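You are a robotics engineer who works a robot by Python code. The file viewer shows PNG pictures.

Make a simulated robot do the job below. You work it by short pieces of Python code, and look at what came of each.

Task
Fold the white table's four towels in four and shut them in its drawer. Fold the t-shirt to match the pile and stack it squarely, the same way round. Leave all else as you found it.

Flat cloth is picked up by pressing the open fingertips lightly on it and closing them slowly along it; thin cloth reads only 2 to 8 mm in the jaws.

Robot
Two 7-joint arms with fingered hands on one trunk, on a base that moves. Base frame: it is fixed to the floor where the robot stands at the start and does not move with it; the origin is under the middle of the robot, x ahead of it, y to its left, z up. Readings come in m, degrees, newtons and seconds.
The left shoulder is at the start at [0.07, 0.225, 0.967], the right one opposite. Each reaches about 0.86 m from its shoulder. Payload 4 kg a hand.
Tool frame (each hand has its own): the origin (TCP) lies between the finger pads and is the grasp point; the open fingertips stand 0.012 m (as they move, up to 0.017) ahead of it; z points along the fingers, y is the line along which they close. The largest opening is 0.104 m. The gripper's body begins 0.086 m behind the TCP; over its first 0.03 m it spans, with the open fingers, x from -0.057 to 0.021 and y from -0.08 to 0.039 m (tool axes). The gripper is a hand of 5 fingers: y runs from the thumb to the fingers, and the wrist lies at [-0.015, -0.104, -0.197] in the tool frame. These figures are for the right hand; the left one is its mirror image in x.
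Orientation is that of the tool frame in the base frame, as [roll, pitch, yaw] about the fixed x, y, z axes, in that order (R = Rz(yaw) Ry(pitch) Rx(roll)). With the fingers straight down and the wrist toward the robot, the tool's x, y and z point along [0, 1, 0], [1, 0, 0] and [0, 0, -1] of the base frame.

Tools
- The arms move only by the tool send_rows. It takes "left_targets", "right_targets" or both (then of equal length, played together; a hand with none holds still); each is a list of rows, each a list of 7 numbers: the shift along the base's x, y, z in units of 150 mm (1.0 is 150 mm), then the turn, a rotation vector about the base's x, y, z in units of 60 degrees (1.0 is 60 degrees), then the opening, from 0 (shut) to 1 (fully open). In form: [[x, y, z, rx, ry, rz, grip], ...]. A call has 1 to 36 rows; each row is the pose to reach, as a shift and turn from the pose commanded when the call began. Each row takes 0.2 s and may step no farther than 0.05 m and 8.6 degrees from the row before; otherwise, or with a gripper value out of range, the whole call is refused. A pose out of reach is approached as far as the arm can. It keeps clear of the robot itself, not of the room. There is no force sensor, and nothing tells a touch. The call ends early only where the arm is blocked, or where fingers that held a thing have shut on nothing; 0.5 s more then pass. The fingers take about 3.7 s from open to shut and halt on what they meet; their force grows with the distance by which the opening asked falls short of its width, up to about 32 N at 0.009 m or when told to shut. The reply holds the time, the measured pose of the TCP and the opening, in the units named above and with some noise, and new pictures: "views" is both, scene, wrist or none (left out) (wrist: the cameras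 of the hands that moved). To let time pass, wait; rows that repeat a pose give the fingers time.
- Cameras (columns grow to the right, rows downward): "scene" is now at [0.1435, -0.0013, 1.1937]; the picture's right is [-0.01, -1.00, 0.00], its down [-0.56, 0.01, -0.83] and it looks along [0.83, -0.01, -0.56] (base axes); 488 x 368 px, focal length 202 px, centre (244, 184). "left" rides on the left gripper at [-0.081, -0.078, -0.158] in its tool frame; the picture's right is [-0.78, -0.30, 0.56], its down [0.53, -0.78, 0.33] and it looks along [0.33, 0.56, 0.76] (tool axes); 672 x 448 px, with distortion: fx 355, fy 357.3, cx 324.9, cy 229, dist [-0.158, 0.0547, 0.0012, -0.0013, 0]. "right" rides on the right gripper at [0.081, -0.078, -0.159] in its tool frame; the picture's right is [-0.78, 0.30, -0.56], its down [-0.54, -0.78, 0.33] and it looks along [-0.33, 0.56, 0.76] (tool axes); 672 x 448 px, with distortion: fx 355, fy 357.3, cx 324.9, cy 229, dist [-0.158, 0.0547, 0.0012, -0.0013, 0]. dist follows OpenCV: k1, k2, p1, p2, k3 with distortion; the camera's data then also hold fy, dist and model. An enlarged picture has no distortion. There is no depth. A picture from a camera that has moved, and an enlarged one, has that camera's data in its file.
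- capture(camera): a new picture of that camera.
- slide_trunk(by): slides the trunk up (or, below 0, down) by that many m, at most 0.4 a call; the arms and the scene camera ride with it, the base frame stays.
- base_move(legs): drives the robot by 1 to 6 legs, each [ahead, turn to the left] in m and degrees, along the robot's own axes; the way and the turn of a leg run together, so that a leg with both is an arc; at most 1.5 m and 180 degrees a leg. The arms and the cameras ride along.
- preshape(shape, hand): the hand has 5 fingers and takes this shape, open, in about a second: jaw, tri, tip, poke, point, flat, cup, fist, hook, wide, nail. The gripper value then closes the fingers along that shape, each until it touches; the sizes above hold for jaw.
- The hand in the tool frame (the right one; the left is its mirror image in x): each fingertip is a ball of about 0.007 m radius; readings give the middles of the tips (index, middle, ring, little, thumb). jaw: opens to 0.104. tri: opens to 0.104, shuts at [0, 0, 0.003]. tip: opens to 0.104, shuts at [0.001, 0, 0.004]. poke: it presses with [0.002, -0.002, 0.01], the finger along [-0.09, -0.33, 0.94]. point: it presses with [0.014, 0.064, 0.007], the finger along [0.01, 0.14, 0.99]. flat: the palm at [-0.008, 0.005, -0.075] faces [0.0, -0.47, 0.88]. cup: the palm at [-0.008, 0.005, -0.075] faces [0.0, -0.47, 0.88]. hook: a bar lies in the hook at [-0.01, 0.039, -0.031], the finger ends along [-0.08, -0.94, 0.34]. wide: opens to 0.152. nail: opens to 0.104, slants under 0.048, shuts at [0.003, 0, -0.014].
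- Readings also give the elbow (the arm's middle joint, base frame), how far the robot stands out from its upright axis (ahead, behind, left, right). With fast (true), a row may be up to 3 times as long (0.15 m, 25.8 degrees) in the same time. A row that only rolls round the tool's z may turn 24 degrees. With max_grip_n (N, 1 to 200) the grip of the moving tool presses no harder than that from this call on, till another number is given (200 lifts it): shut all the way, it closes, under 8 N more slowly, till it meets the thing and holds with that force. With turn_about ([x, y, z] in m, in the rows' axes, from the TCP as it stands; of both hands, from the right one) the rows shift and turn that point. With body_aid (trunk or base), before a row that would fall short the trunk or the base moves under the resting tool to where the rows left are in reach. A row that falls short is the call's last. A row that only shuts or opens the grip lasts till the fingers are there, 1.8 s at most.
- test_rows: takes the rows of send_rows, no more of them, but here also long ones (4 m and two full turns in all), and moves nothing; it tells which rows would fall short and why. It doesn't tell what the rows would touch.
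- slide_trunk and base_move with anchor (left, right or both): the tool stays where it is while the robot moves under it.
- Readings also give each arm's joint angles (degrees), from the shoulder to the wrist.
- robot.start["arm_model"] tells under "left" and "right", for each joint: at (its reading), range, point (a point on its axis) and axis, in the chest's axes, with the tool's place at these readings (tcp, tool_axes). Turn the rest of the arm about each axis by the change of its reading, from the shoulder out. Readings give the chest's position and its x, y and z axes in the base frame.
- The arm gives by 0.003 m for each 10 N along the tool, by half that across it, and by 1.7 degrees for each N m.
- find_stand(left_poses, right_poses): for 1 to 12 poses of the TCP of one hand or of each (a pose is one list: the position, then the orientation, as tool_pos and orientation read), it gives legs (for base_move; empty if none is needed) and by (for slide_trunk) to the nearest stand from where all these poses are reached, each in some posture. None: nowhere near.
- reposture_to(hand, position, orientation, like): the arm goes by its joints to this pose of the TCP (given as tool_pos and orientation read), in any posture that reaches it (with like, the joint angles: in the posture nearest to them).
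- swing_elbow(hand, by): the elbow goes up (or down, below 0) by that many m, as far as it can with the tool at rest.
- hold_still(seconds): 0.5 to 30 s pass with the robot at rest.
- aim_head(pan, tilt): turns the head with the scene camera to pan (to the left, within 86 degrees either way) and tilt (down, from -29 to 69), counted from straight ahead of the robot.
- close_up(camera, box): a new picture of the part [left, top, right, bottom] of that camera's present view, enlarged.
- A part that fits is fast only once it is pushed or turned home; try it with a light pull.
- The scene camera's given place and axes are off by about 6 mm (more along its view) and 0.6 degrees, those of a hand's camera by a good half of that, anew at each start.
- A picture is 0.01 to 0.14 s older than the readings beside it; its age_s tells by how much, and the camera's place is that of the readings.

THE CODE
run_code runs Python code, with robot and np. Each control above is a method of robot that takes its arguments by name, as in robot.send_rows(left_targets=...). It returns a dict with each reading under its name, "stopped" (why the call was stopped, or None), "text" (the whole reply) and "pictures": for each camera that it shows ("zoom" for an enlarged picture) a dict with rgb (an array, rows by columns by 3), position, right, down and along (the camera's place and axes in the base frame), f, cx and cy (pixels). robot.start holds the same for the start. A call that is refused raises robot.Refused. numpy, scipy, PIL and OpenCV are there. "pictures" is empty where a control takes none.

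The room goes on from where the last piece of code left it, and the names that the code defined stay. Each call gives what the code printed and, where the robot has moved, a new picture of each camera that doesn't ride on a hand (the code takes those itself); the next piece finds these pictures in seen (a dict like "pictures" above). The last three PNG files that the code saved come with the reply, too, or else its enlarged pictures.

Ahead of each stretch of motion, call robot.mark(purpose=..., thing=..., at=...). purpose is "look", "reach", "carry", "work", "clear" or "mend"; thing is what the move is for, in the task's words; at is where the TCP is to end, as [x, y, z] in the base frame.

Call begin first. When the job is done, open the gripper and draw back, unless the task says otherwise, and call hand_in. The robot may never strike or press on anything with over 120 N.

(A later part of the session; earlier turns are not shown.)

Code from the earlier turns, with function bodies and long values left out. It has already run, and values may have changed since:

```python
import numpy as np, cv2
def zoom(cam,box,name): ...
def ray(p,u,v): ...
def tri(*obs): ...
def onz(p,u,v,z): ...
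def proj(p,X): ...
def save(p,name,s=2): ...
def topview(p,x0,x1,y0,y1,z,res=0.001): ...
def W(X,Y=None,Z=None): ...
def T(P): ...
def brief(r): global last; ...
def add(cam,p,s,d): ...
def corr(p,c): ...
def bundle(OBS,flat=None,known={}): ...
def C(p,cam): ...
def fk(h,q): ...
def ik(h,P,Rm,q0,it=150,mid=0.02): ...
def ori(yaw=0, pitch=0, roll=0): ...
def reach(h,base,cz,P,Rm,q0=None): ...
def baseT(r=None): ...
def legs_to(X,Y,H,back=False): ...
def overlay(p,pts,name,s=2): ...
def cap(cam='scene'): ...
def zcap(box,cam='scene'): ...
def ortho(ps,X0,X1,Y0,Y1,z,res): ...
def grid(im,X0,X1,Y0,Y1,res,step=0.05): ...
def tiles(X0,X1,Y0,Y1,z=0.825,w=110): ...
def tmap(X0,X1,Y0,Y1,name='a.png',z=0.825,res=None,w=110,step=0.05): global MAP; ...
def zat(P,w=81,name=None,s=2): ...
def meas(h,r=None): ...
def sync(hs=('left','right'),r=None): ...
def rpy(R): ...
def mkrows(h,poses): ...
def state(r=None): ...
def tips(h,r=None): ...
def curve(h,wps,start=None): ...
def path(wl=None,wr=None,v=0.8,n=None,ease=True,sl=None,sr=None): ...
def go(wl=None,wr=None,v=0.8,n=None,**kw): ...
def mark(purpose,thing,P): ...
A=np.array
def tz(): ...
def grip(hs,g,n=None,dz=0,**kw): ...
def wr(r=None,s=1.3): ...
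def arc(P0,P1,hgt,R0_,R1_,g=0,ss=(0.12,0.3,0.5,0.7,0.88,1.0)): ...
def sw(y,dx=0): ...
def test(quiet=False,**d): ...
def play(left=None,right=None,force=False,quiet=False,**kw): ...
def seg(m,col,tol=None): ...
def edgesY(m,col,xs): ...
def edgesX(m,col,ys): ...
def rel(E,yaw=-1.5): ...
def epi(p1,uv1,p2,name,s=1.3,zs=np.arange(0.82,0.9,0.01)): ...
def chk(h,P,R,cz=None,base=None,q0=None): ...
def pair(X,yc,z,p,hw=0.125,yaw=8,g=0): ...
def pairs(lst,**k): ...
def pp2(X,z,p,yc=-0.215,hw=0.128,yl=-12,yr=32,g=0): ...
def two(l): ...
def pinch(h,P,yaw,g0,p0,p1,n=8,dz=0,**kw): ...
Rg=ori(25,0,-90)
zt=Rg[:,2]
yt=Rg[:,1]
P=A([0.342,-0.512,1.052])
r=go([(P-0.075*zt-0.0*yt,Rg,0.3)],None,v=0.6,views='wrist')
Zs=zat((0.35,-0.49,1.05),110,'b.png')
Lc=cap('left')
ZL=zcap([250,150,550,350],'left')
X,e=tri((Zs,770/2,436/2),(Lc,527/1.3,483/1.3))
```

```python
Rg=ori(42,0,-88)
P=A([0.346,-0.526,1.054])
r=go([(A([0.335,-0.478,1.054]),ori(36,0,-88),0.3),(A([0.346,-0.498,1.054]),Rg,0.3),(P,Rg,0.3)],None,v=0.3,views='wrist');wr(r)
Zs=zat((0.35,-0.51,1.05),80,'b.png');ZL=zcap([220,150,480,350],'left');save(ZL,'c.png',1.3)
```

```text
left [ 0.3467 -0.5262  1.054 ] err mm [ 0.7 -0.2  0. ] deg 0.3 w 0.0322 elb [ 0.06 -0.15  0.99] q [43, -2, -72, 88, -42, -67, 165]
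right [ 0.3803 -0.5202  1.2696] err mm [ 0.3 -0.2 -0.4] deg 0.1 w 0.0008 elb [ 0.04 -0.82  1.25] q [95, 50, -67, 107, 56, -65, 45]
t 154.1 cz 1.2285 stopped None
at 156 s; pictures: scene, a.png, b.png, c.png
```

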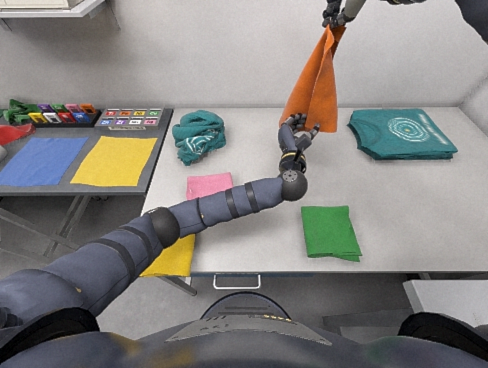

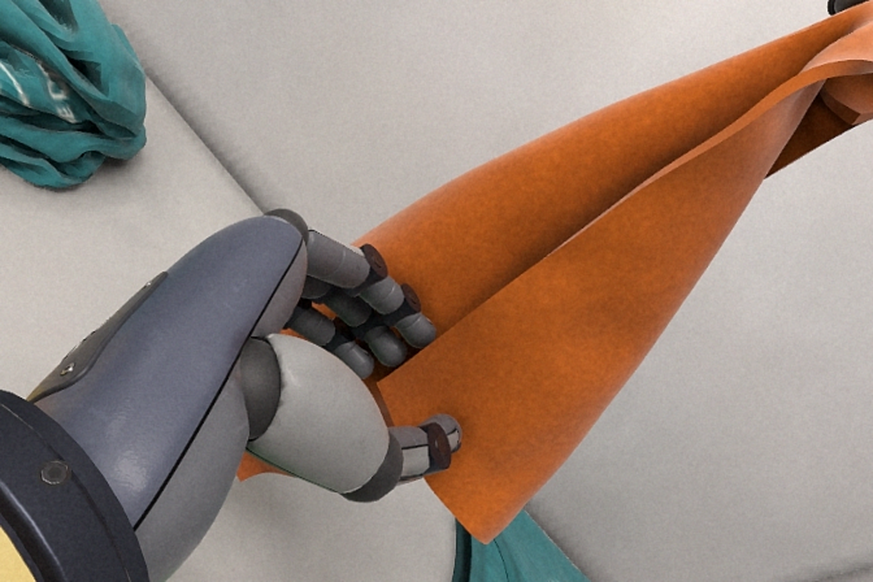

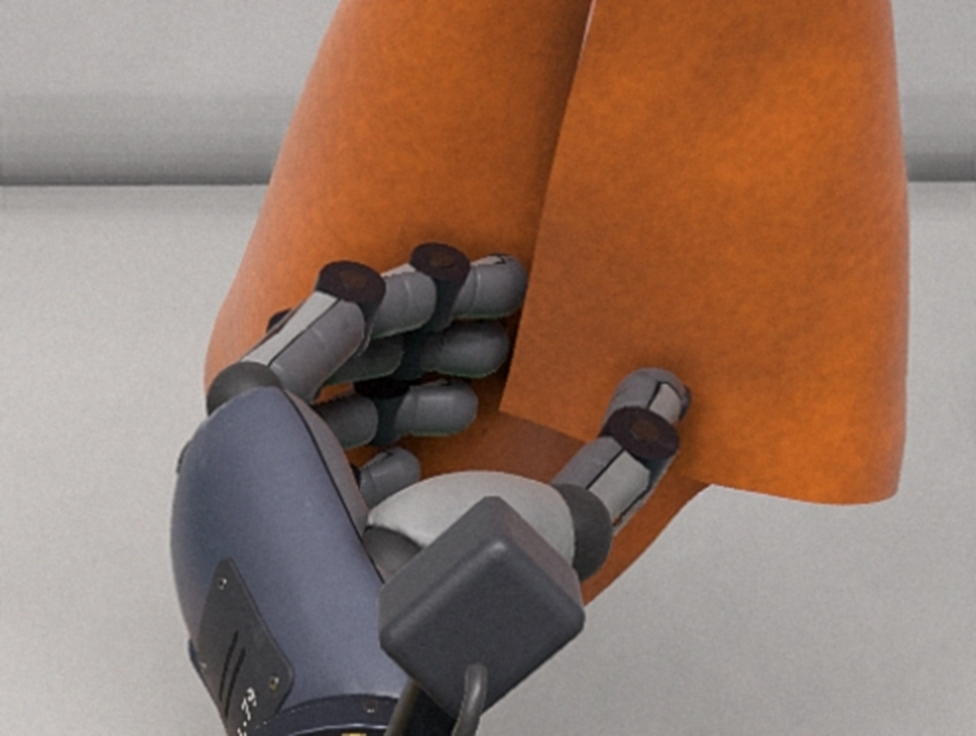

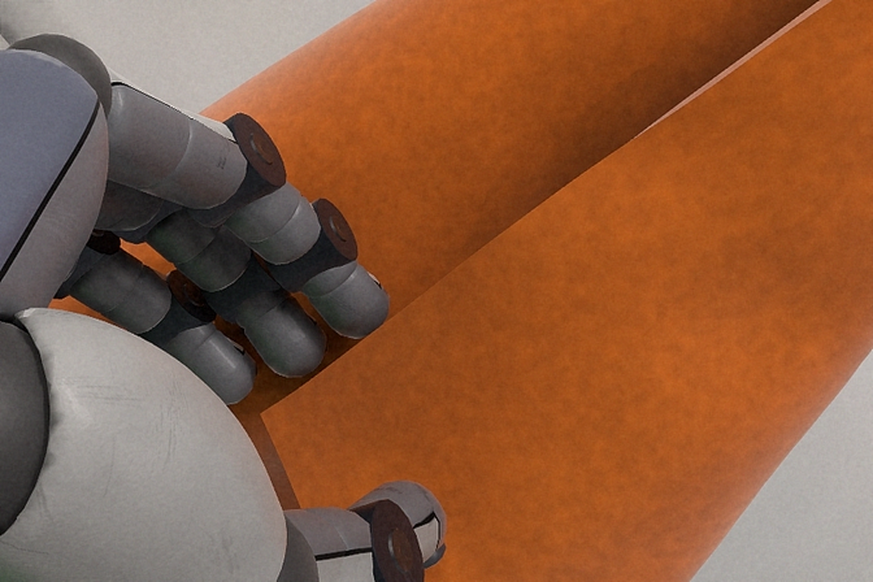

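```python
Lc=cap('left');Zs=zat((0.35,-0.51,1.05),80,'b.png');ZL=zcap([220,150,480,350],'left');save(ZL,'c.png',1.3)
X,e=tri((Zs,500/2,410/2),(ZL,260/1.3,413/1.3));print(T(X),e)
print(tips('left'))
Rc=cap('right');save(Rc,'a.png',1.3)
print(proj(Zs,W(tips('left')))*2,proj(ZL,W(tips('left')))*1.3)
```

```text
[ 0.3617 -0.5188  1.0281] [0.0012, 0.0012]
[[ 0.3663 -0.5141  1.0606]
 [ 0.3659 -0.5129  1.0431]
 [ 0.3632 -0.51    1.0274]
 [ 0.3572 -0.4992  1.0113]
 [ 0.3321 -0.5438  1.0539]]
[[505.0495 285.5481]
 [482.4979 348.4779]
 [457.425  408.7474]
 [402.5763 476.994 ]
 [653.9733 405.5521]] [[368.4911 313.1208]
 [302.2809 352.1694]
 [237.5148 385.1048]
 [142.9257 399.6417]
 [412.4895 534.2925]]
at 156 s; pictures: b.png, c.png, a.png
```

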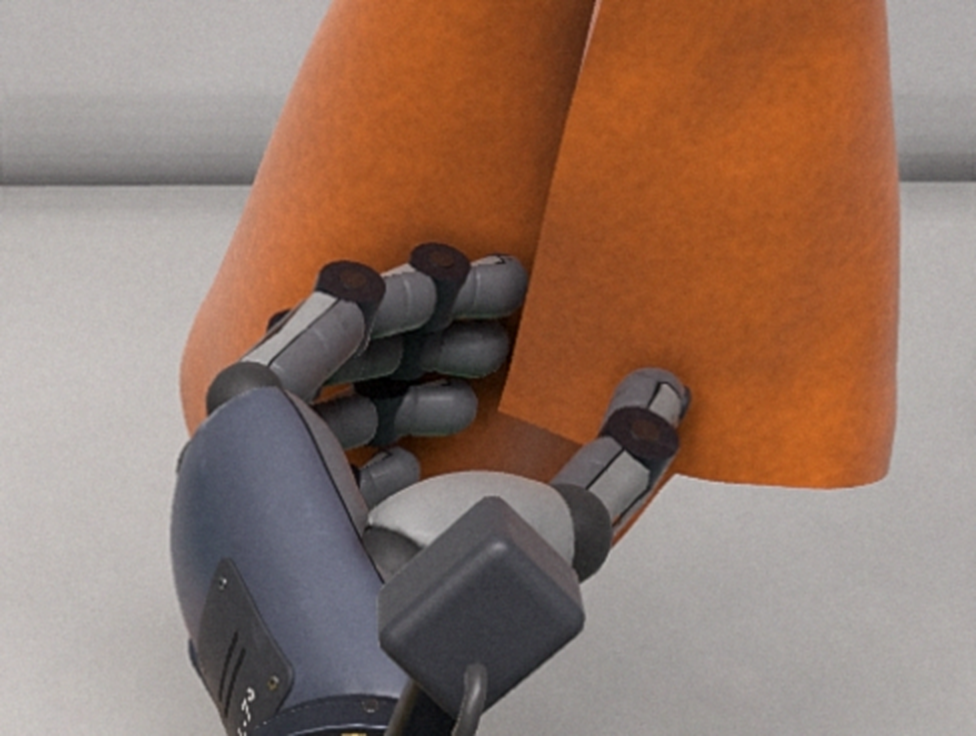

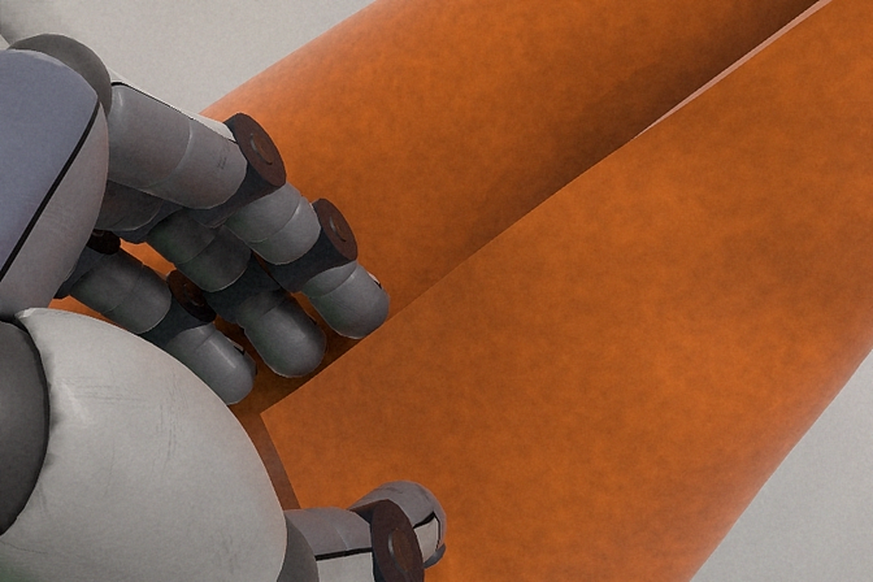

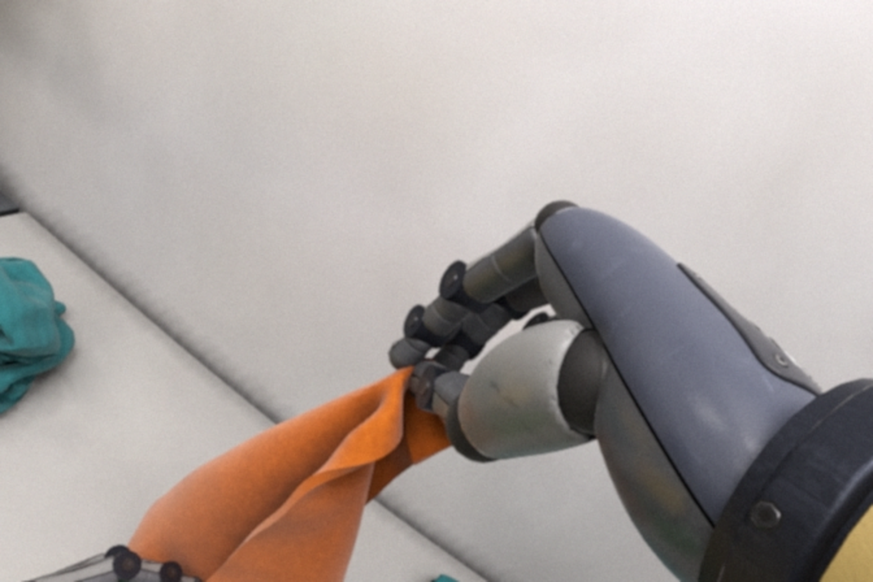

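```python
Rg=ori(22,0,-88);P=A([0.353,-0.529,1.054])
r=go([(A([0.351,-0.523,1.054]),ori(32,0,-88),0.38),(P,Rg,0.36)],None,n=6,views='wrist');wr(r)
Zs=zat((0.35,-0.51,1.05),80,'b.png');ZL=zcap([220,150,480,350],'left');save(ZL,'c.png',1.3)
```

```text
left [ 0.3537 -0.5288  1.0538] err mm [ 0.7  0.2 -0.2] deg 0.3 w 0.0395 elb [ 0.06 -0.1   1.  ] q [44, 7, -66, 90, -30, -40, 159]
right [ 0.3804 -0.5205  1.2695] err mm [ 0.4 -0.5 -0.5] deg 0.1 w 0.0008 elb [ 0.04 -0.82  1.25] q [95, 50, -67, 107, 56, -65, 45]
t 157.3 cz 1.2285 stopped None
at 158 s; pictures: scene, a.png, b.png, c.png
```

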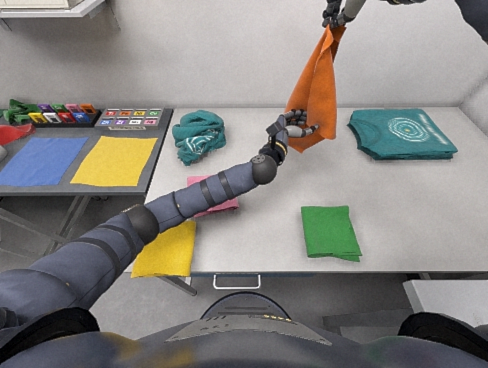

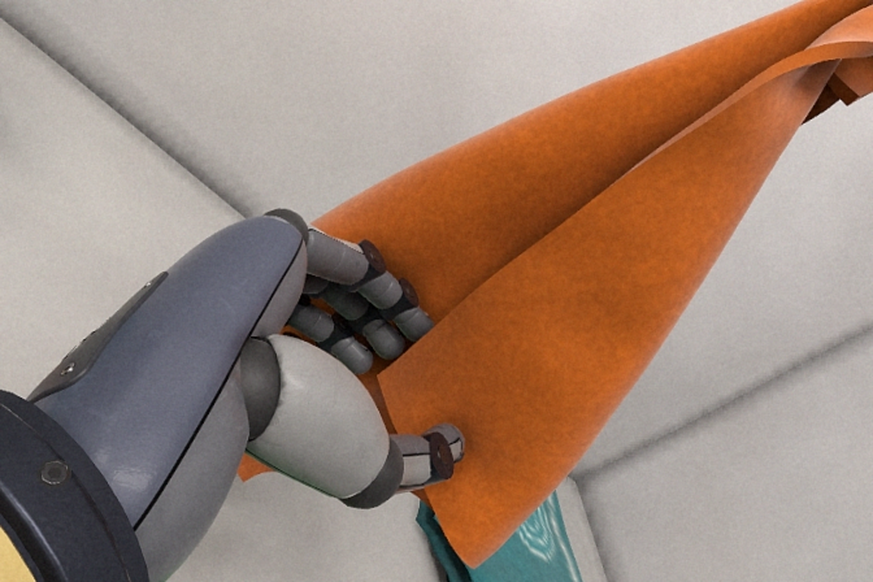

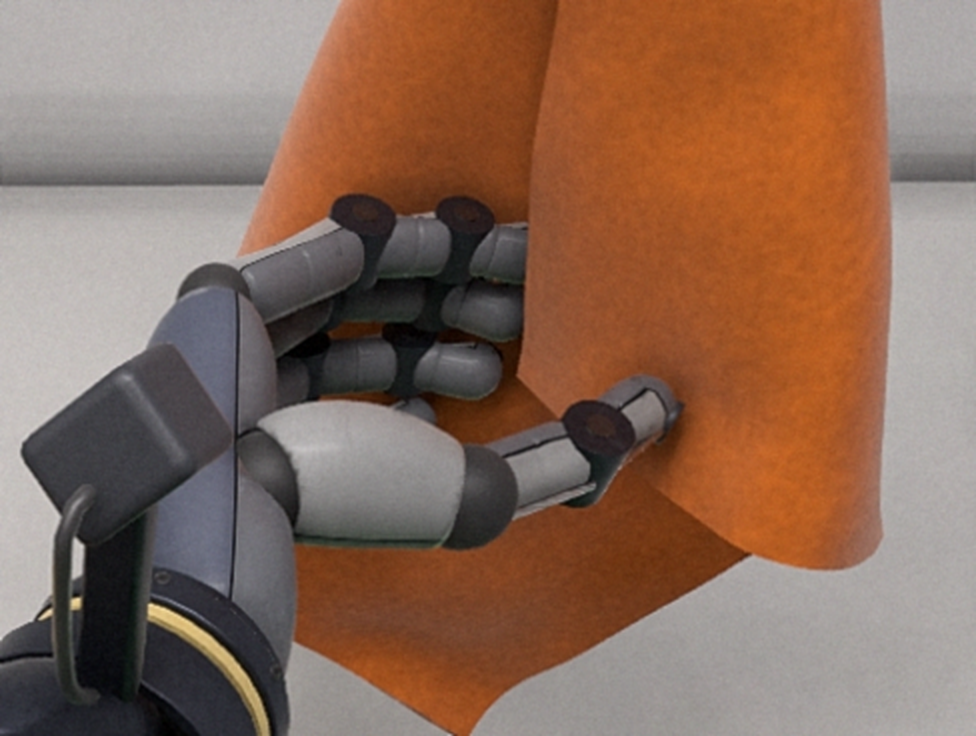

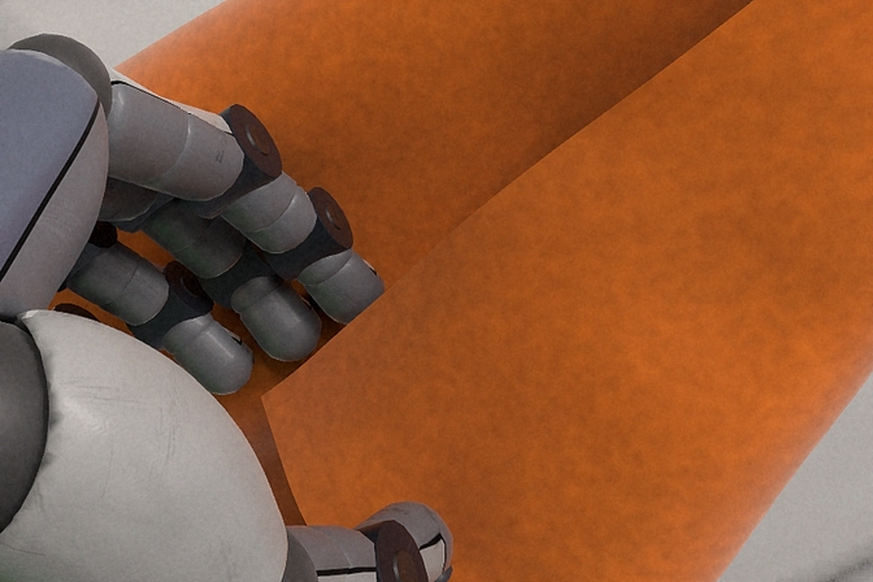

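```python
ps=[(P+Rg[:,2]*0.006*min(1,(i+1)/4),Rg,0.36*(1-(i+1)/7)) for i in range(7)]
r=play(ps,None,views='wrist');wr(r);print(tips('left')[[0,1,4]])
Zs=zat((0.35,-0.51,1.05),80,'b.png');ZL=zcap([220,150,480,350],'left');save(ZL,'c.png',1.3)
```

```text
left [ 0.3561 -0.5344  1.053 ] err mm [ 0.8  0.2 -0.8] deg 0.3 w 0.0073 elb [ 0.06 -0.11  1.  ] q [44, 6, -66, 89, -31, -40, 159]
right [ 0.3804 -0.5204  1.2695] err mm [ 0.4 -0.4 -0.5] deg 0.1 w 0.0005 elb [ 0.04 -0.82  1.25] q [95, 50, -67, 107, 56, -65, 45]
t 160.5 cz 1.2285 stopped None
[[ 0.3699 -0.5342  1.0587]
 [ 0.3639 -0.5328  1.0416]
 [ 0.3558 -0.5324  1.056 ]]
at 163 s; pictures: scene, a.png, b.png, c.png
```

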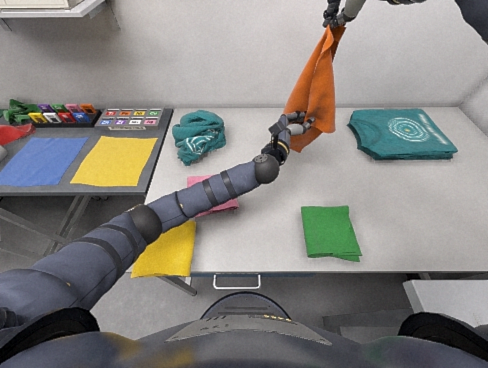

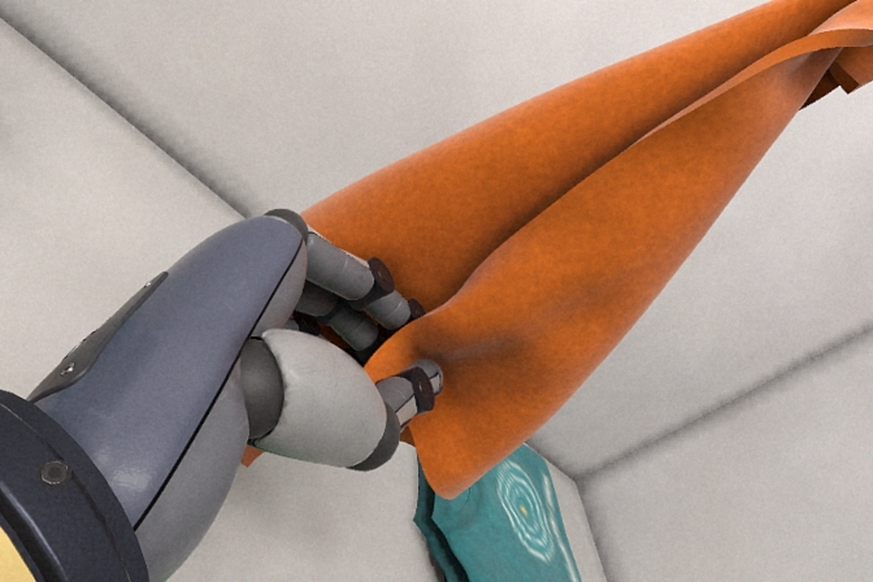

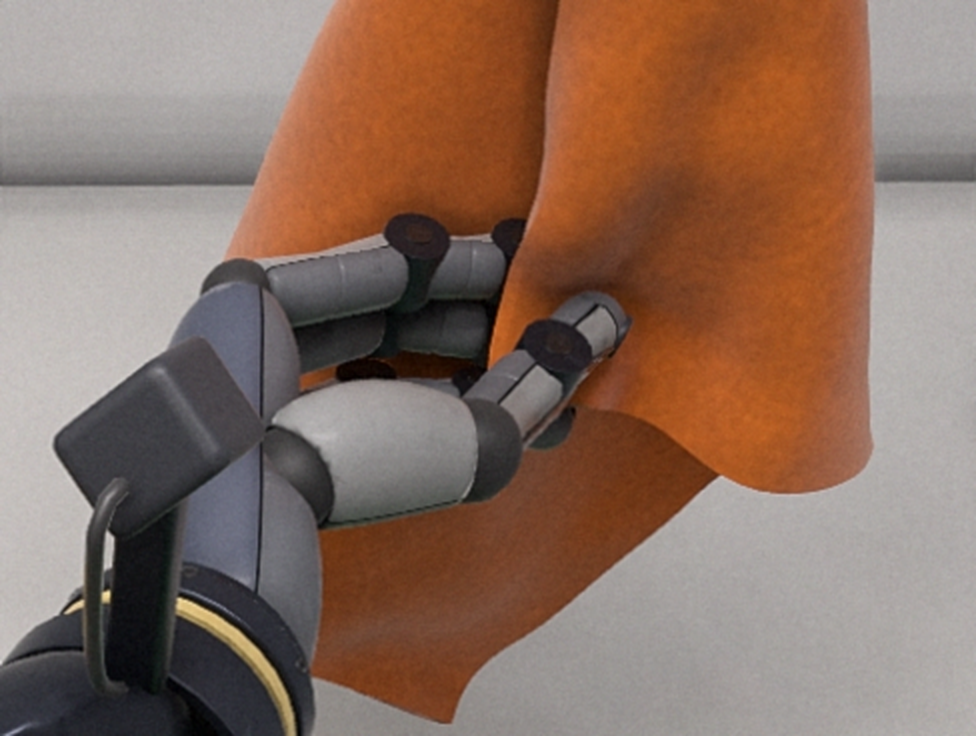

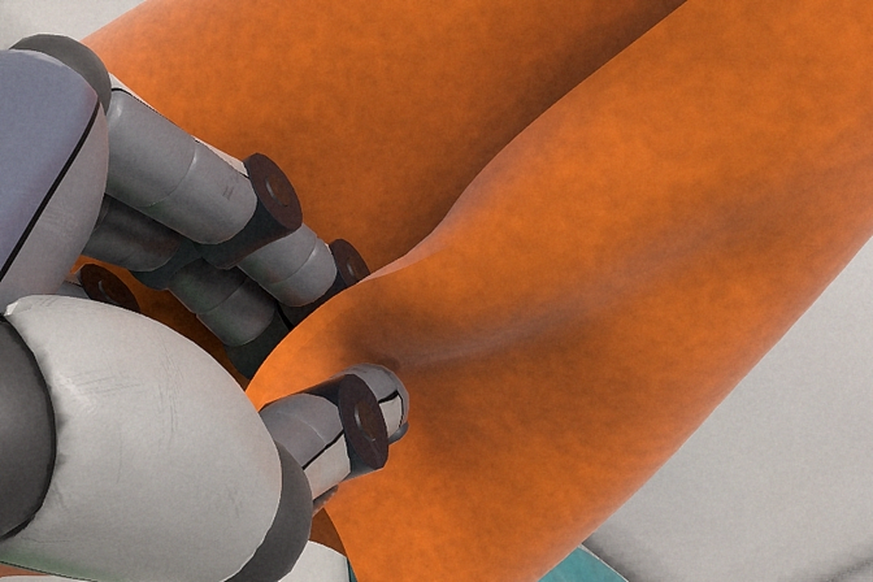

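```python
mark('carry','orange towel',(0.255,-0.40,1.165))
wl=[(A([0.335,-0.49,1.065]),ori(12,2,-72),0),(A([0.30,-0.425,1.11]),ori(-2,6,-40),0),(A([0.258,-0.398,1.165]),ori(-12,10,-8),0)]
wr_=[(A([0.36,-0.545,1.27]),ori(15,28),0),(A([0.31,-0.595,1.235]),ori(16,20),0),(A([0.258,-0.622,1.165]),ori(18,12),0)]
pp=path(wl,wr_,v=0.6);print([round(np.linalg.norm(a[0]-b[0]),3) for a,b in zip(pp['left'],pp['right'])])
r=play(**pp,views='wrist');wr(r)
Zs=zat((0.26,-0.51,1.0),200,'c.png');
```

```text
[np.float64(0.217), np.float64(0.215), np.float64(0.214), np.float64(0.214), np.float64(0.214), np.float64(0.212), np.float64(0.211), np.float64(0.211), np.float64(0.211), np.float64(0.211), np.float64(0.211), np.float64(0.212), np.float64(0.213), np.float64(0.215), np.float64(0.218), np.float64(0.222), np.float64(0.224)]
left [ 0.2586 -0.3985  1.1641] err mm [ 0.6 -0.5 -0.9] deg 0.3 w 0.0 elb [ 0.11 -0.02  1.35] q [113, 22, -94, 113, 65, -72, 89]
right [ 0.2578 -0.6218  1.1647] err mm [-0.2  0.2 -0.3] deg 0.2 w 0.0005 elb [-0.08 -0.89  1.23] q [87, 75, -65, 123, 77, -67, 32]
t 166.8 cz 1.2279 stopped None
at 168 s; pictures: scene, a.png, b.png, c.png
```

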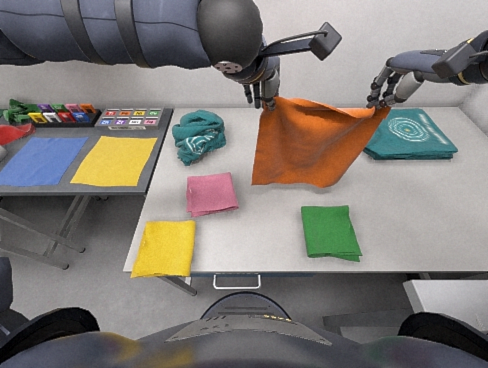

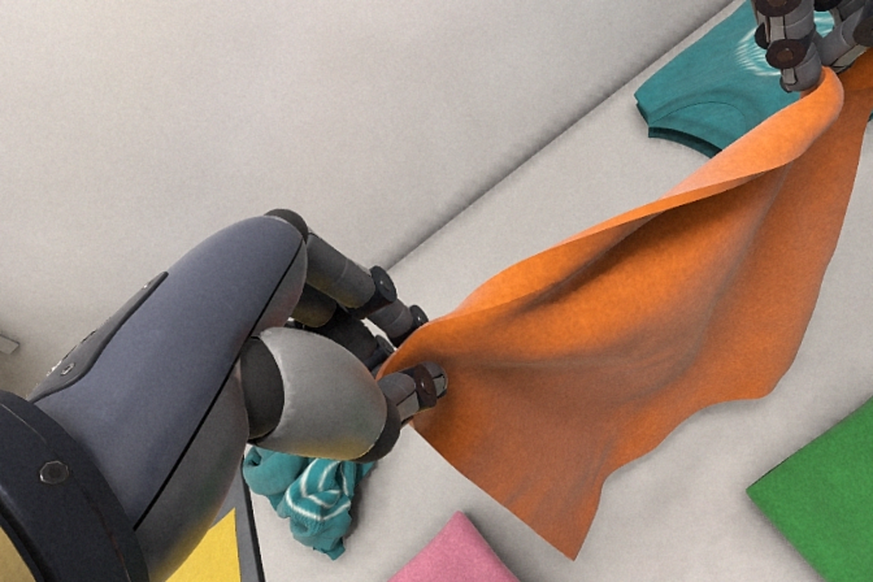

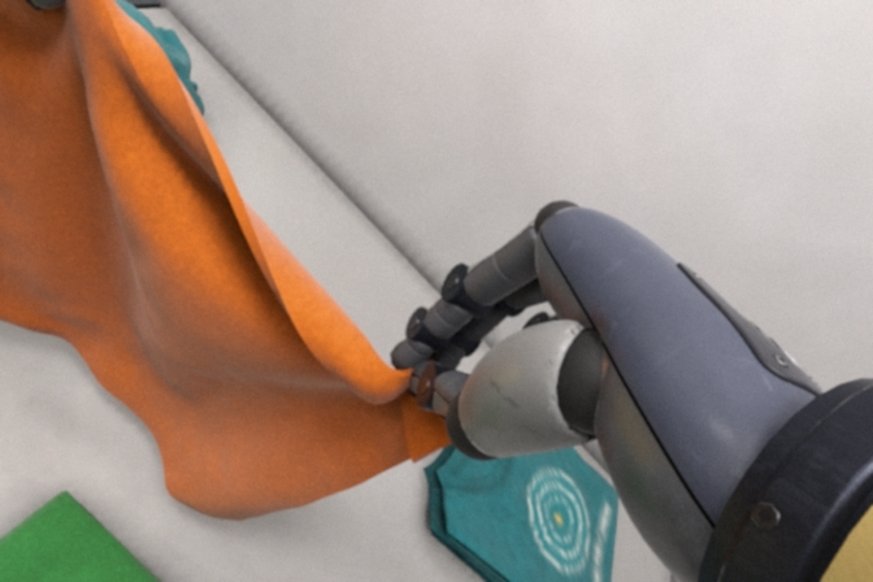

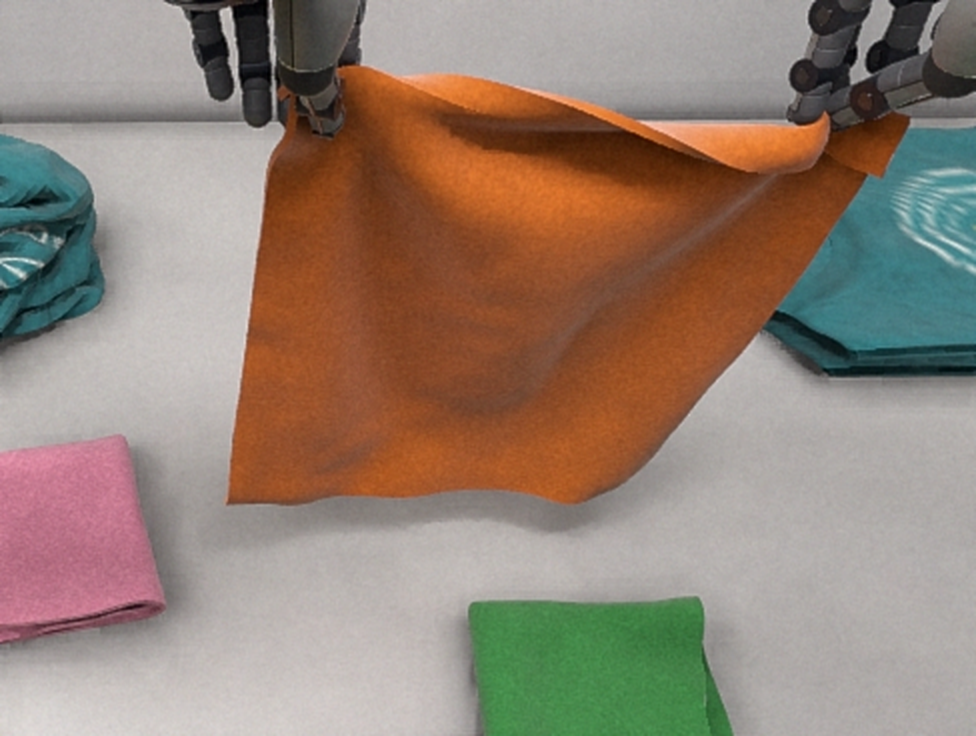

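```python
r=go([(A([0.258,-0.388,1.16]),ori(-12,10,-5),0)],[(A([0.258,-0.636,1.16]),ori(-10,12),0)],v=0.6,views='wrist');wr(r)
Zs=zat((0.26,-0.51,1.0),200,'c.png');
```

```text
left [ 0.2585 -0.3904  1.1595] err mm [ 0.5 -2.4 -0.5] deg 0.6 w 0.0 elb [ 0.11 -0.02  1.35] q [114, 22, -95, 114, 65, -74, 88]
right [ 0.2582 -0.6341  1.1609] err mm [0.2 1.9 0.9] deg 0.3 w 0.0004 elb [-0.04 -0.87  1.24] q [91, 69, -68, 129, 59, -88, 65]
t 172.3 cz 1.2281 stopped None
at 173 s; pictures: scene, a.png, b.png, c.png
```

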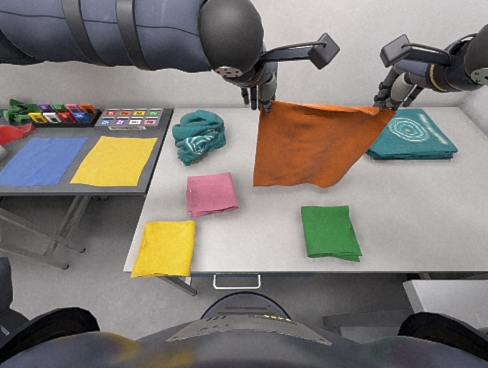

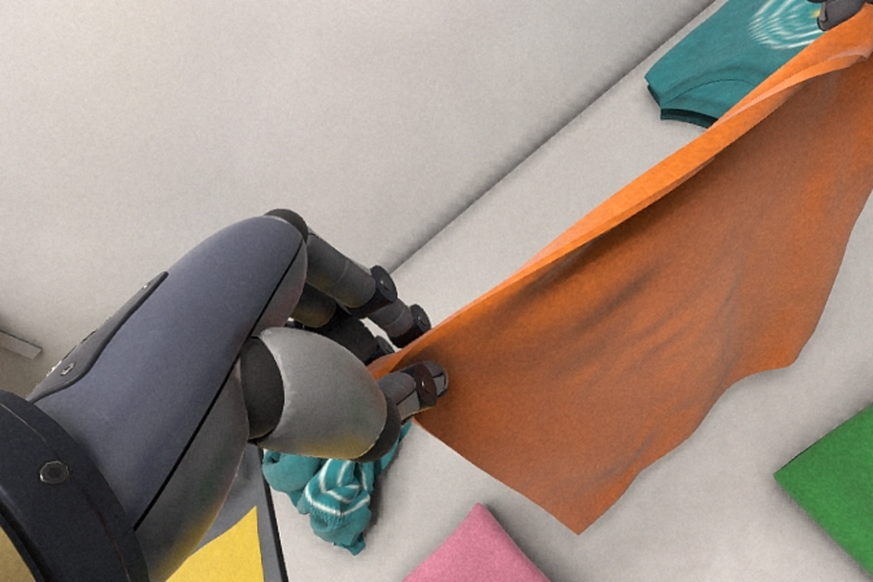

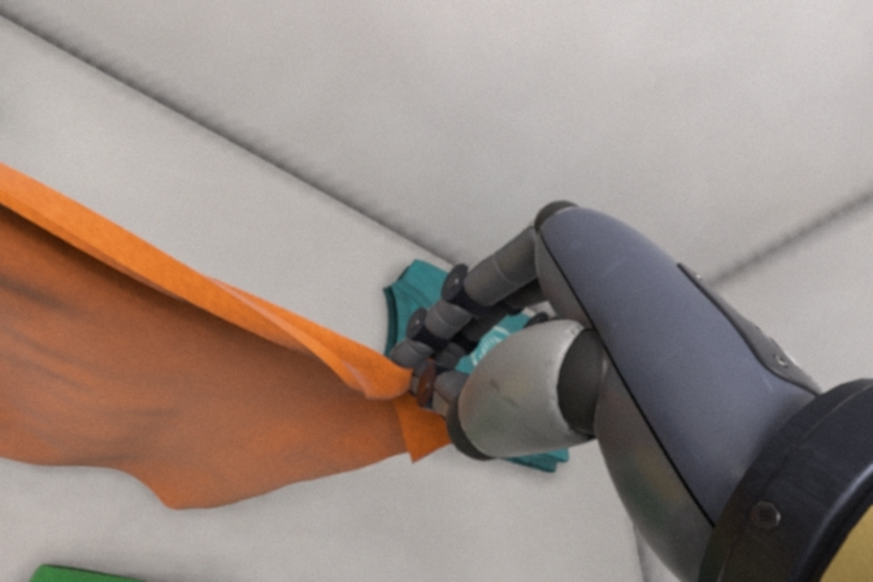

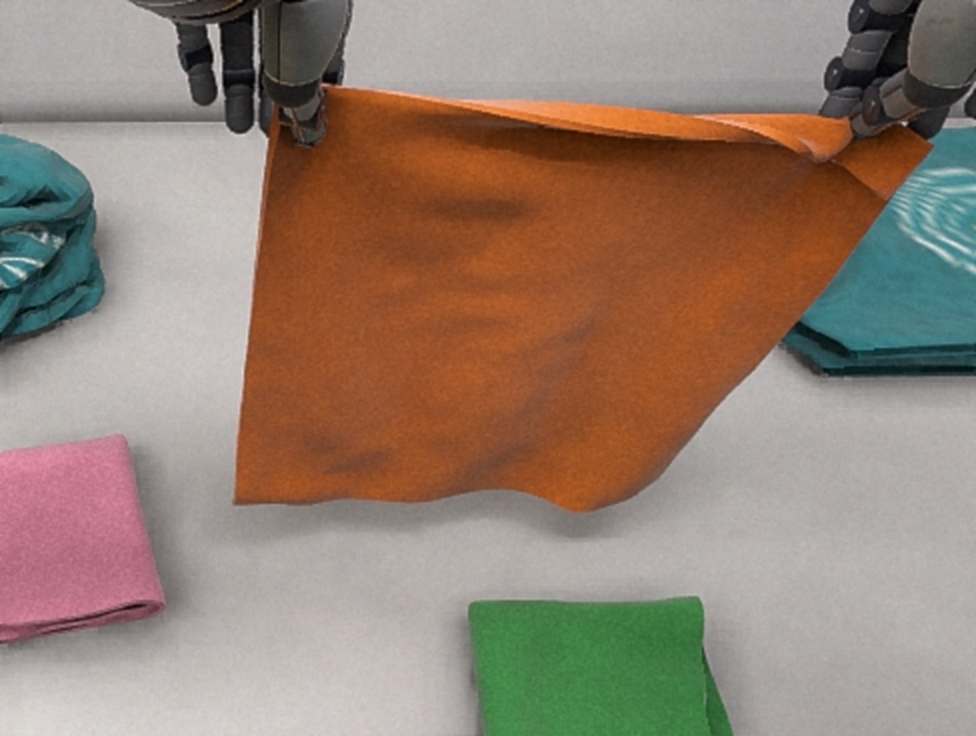

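```python
Lc=cap('left');Rc=cap('right');Zs=zat((0.26,-0.51,1.0),200)
print('BL',T(tri((Zs,234/2,503/2),(Lc,580/1.3,535/1.3))[0]),'bulge',T(tri((Zs,582/2,512/2),(Rc,175/1.3,508/1.3))[0]))
Z2=zat((0.27,-0.62,0.92),70,'a.png');save(zcap([80,300,320,448],'right'),'b.png',1.3);save(zcap([500,150,672,330],'left'),'c.png',1.3)
```

```text
BL [ 0.2402 -0.3675  0.891 ] bulge [ 0.2452 -0.6005  0.8739]
at 173 s; pictures: a.png, b.png, c.png
```

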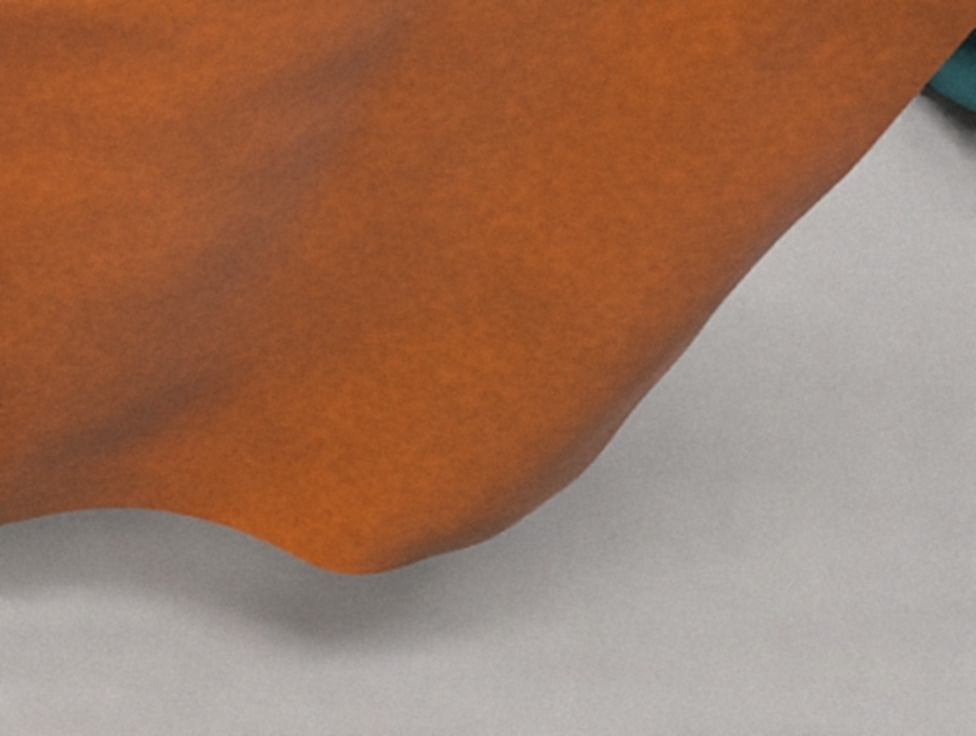

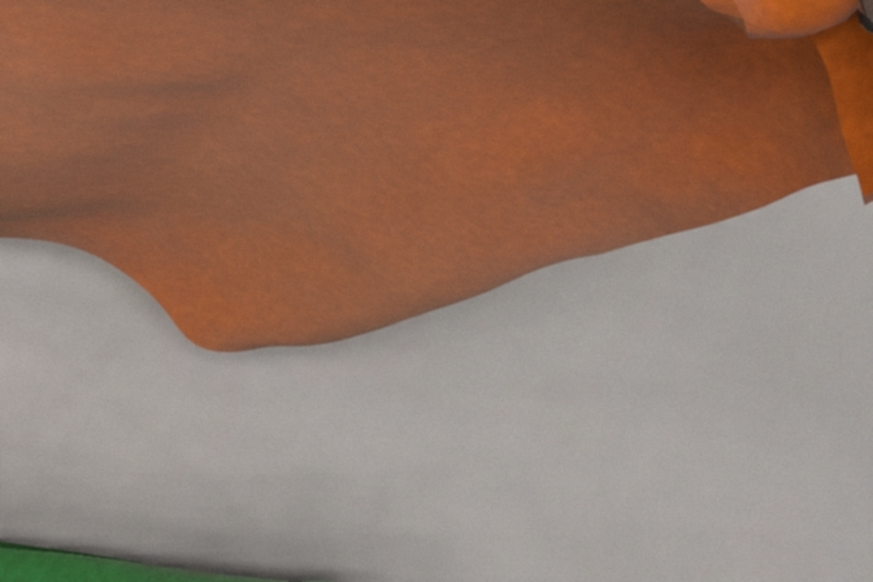

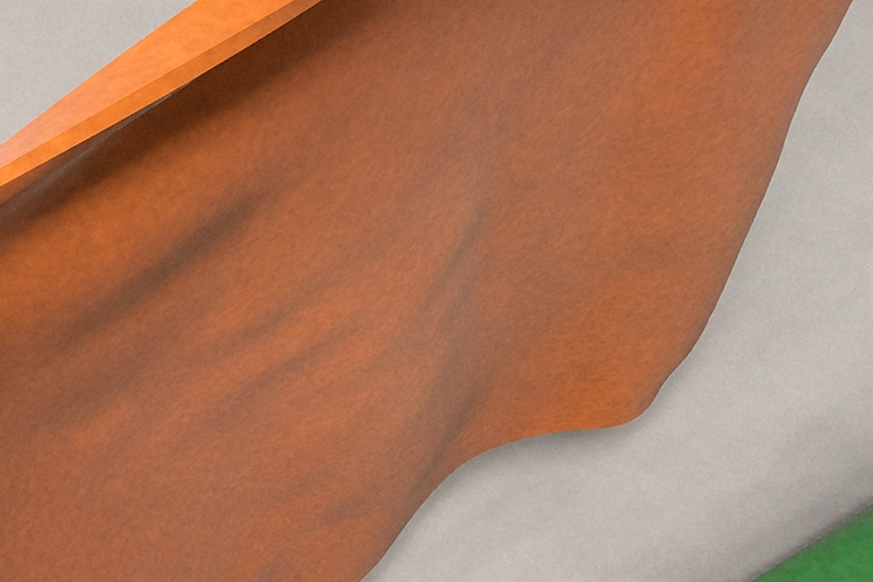

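```python
def pp3(X,z,p,yl=-12,yr=-8,dz=0): return (A([X,-0.391,z]),ori(yl,p),0),(A([X,-0.632,z+dz]),ori(yr,p),0)
mark('work','orange towel',(0.255,-0.391,0.965))
wl,wr_=two([pp3(0.34,1.155,12),pp3(0.425,1.135,14)])
r=go(wl,wr_,v=0.5,quiet=True)
wl,wr_=two([pp3(0.41,1.10,14),pp3(0.335,1.035,10),pp3(0.255,0.965,6)])
r=go(wl,wr_,v=0.4,views='wrist');wr(r)
m=tmap(0.15,0.55,-0.75,-0.28,'c.png')
```

```text
left [ 0.2548 -0.3919  0.9645] err mm [-0.2 -0.9 -0.5] deg 0.4 w 0.0 elb [ 0.15 -0.06  1.25] q [94, 15, -110, 111, 41, -72, 100]
right [ 0.2553 -0.632   0.9653] err mm [0.3 0.  0.3] deg 0.1 w 0.0004 elb [-0.06 -0.88  1.19] q [68, 70, -82, 127, 35, -69, 75]
t 178.6 cz 1.2332 stopped None
at 179 s; pictures: scene, a.png, b.png, c.png
```

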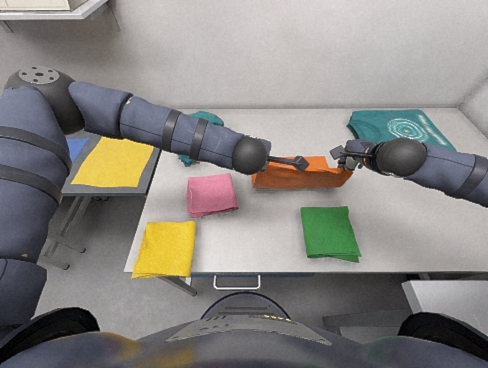

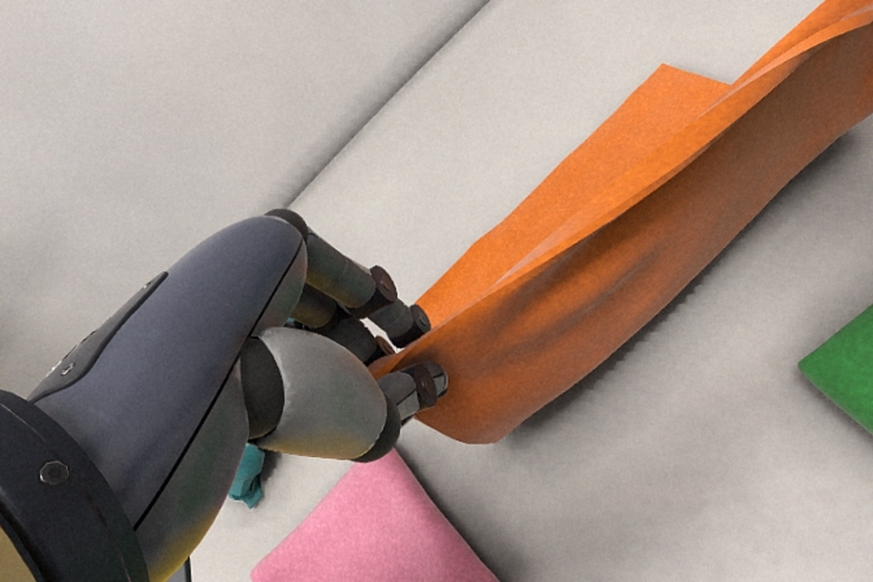

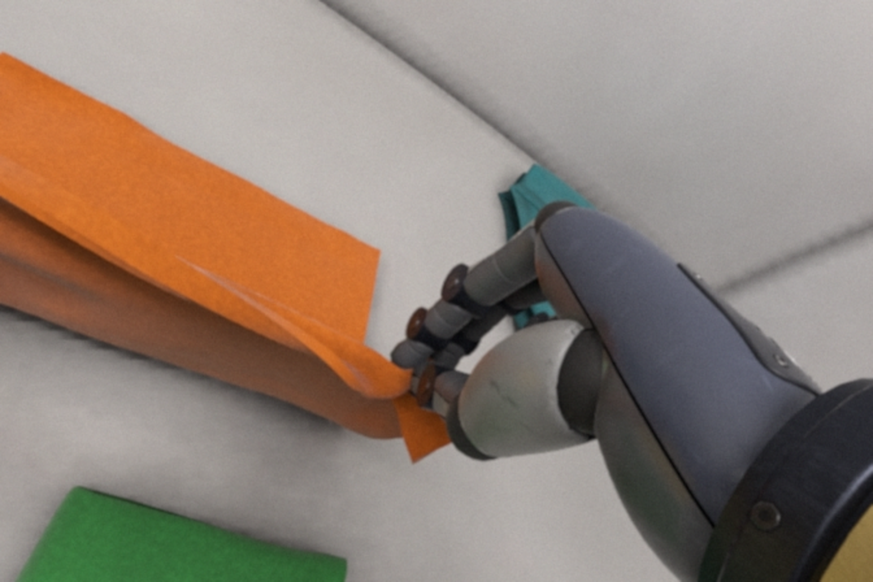

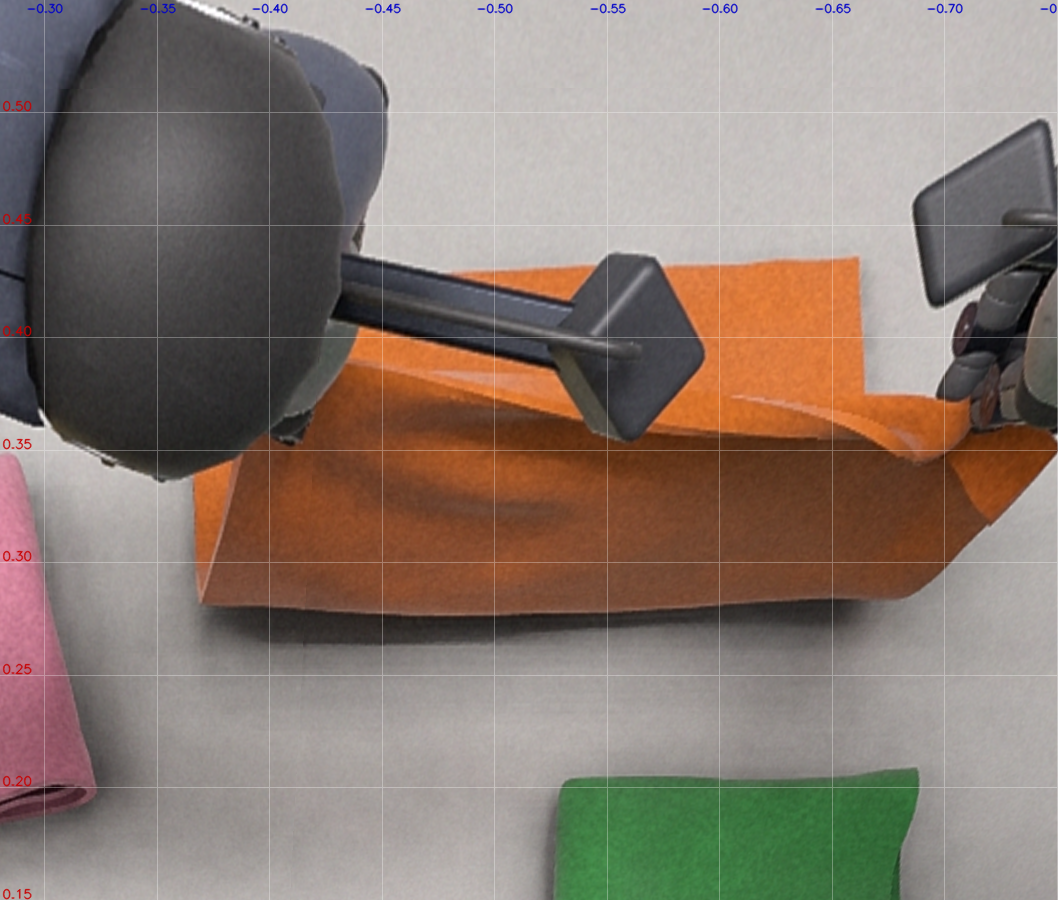

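```python
Rc=C(r['pictures']['right'],'right');print(T(onz(Rc,4/1.3,53/1.3,0.826)),T(onz(Rc,380/1.3,251/1.3,0.826)))
mark('work','orange towel',(0.378,-0.389,0.856))
wl=[(A([0.275,-0.391,0.948]),ori(-10,5),0),(A([0.32,-0.39,0.92]),ori(-6,3),0),(A([0.358,-0.39,0.885]),ori(-4,0),0),(A([0.378,-0.39,0.857]),ori(-2,-3),0)]
wr_=[(A([0.277,-0.631,0.948]),ori(-6,5),0),(A([0.327,-0.63,0.92]),ori(-4,3),0),(A([0.37,-0.629,0.885]),ori(-2,0),0),(A([0.393,-0.629,0.855]),ori(0,-5),0)]
r=go(wl,wr_,v=0.4,views='wrist');wr(r)
m=tmap(0.2,0.5,-0.72,-0.30,'c.png',z=0.83)
```

```text
[ 0.4268 -0.3604  0.826 ] [ 0.4333 -0.6604  0.826 ]
left [ 0.3781 -0.3907  0.856 ] err mm [ 0.1 -0.7 -1. ] deg 0.4 w 0.0 elb [ 0.15 -0.12  1.18] q [82, 4, -111, 69, 54, -56, 82]
right [ 0.3934 -0.6285  0.8546] err mm [ 0.4  0.5 -0.4] deg 0.1 w 0.0004 elb [ 0.05 -0.8   1.14] q [68, 46, -86, 79, 54, -50, 45]
t 180.8 cz 1.2333 stopped None
at 181 s; pictures: scene, a.png, b.png, c.png
```

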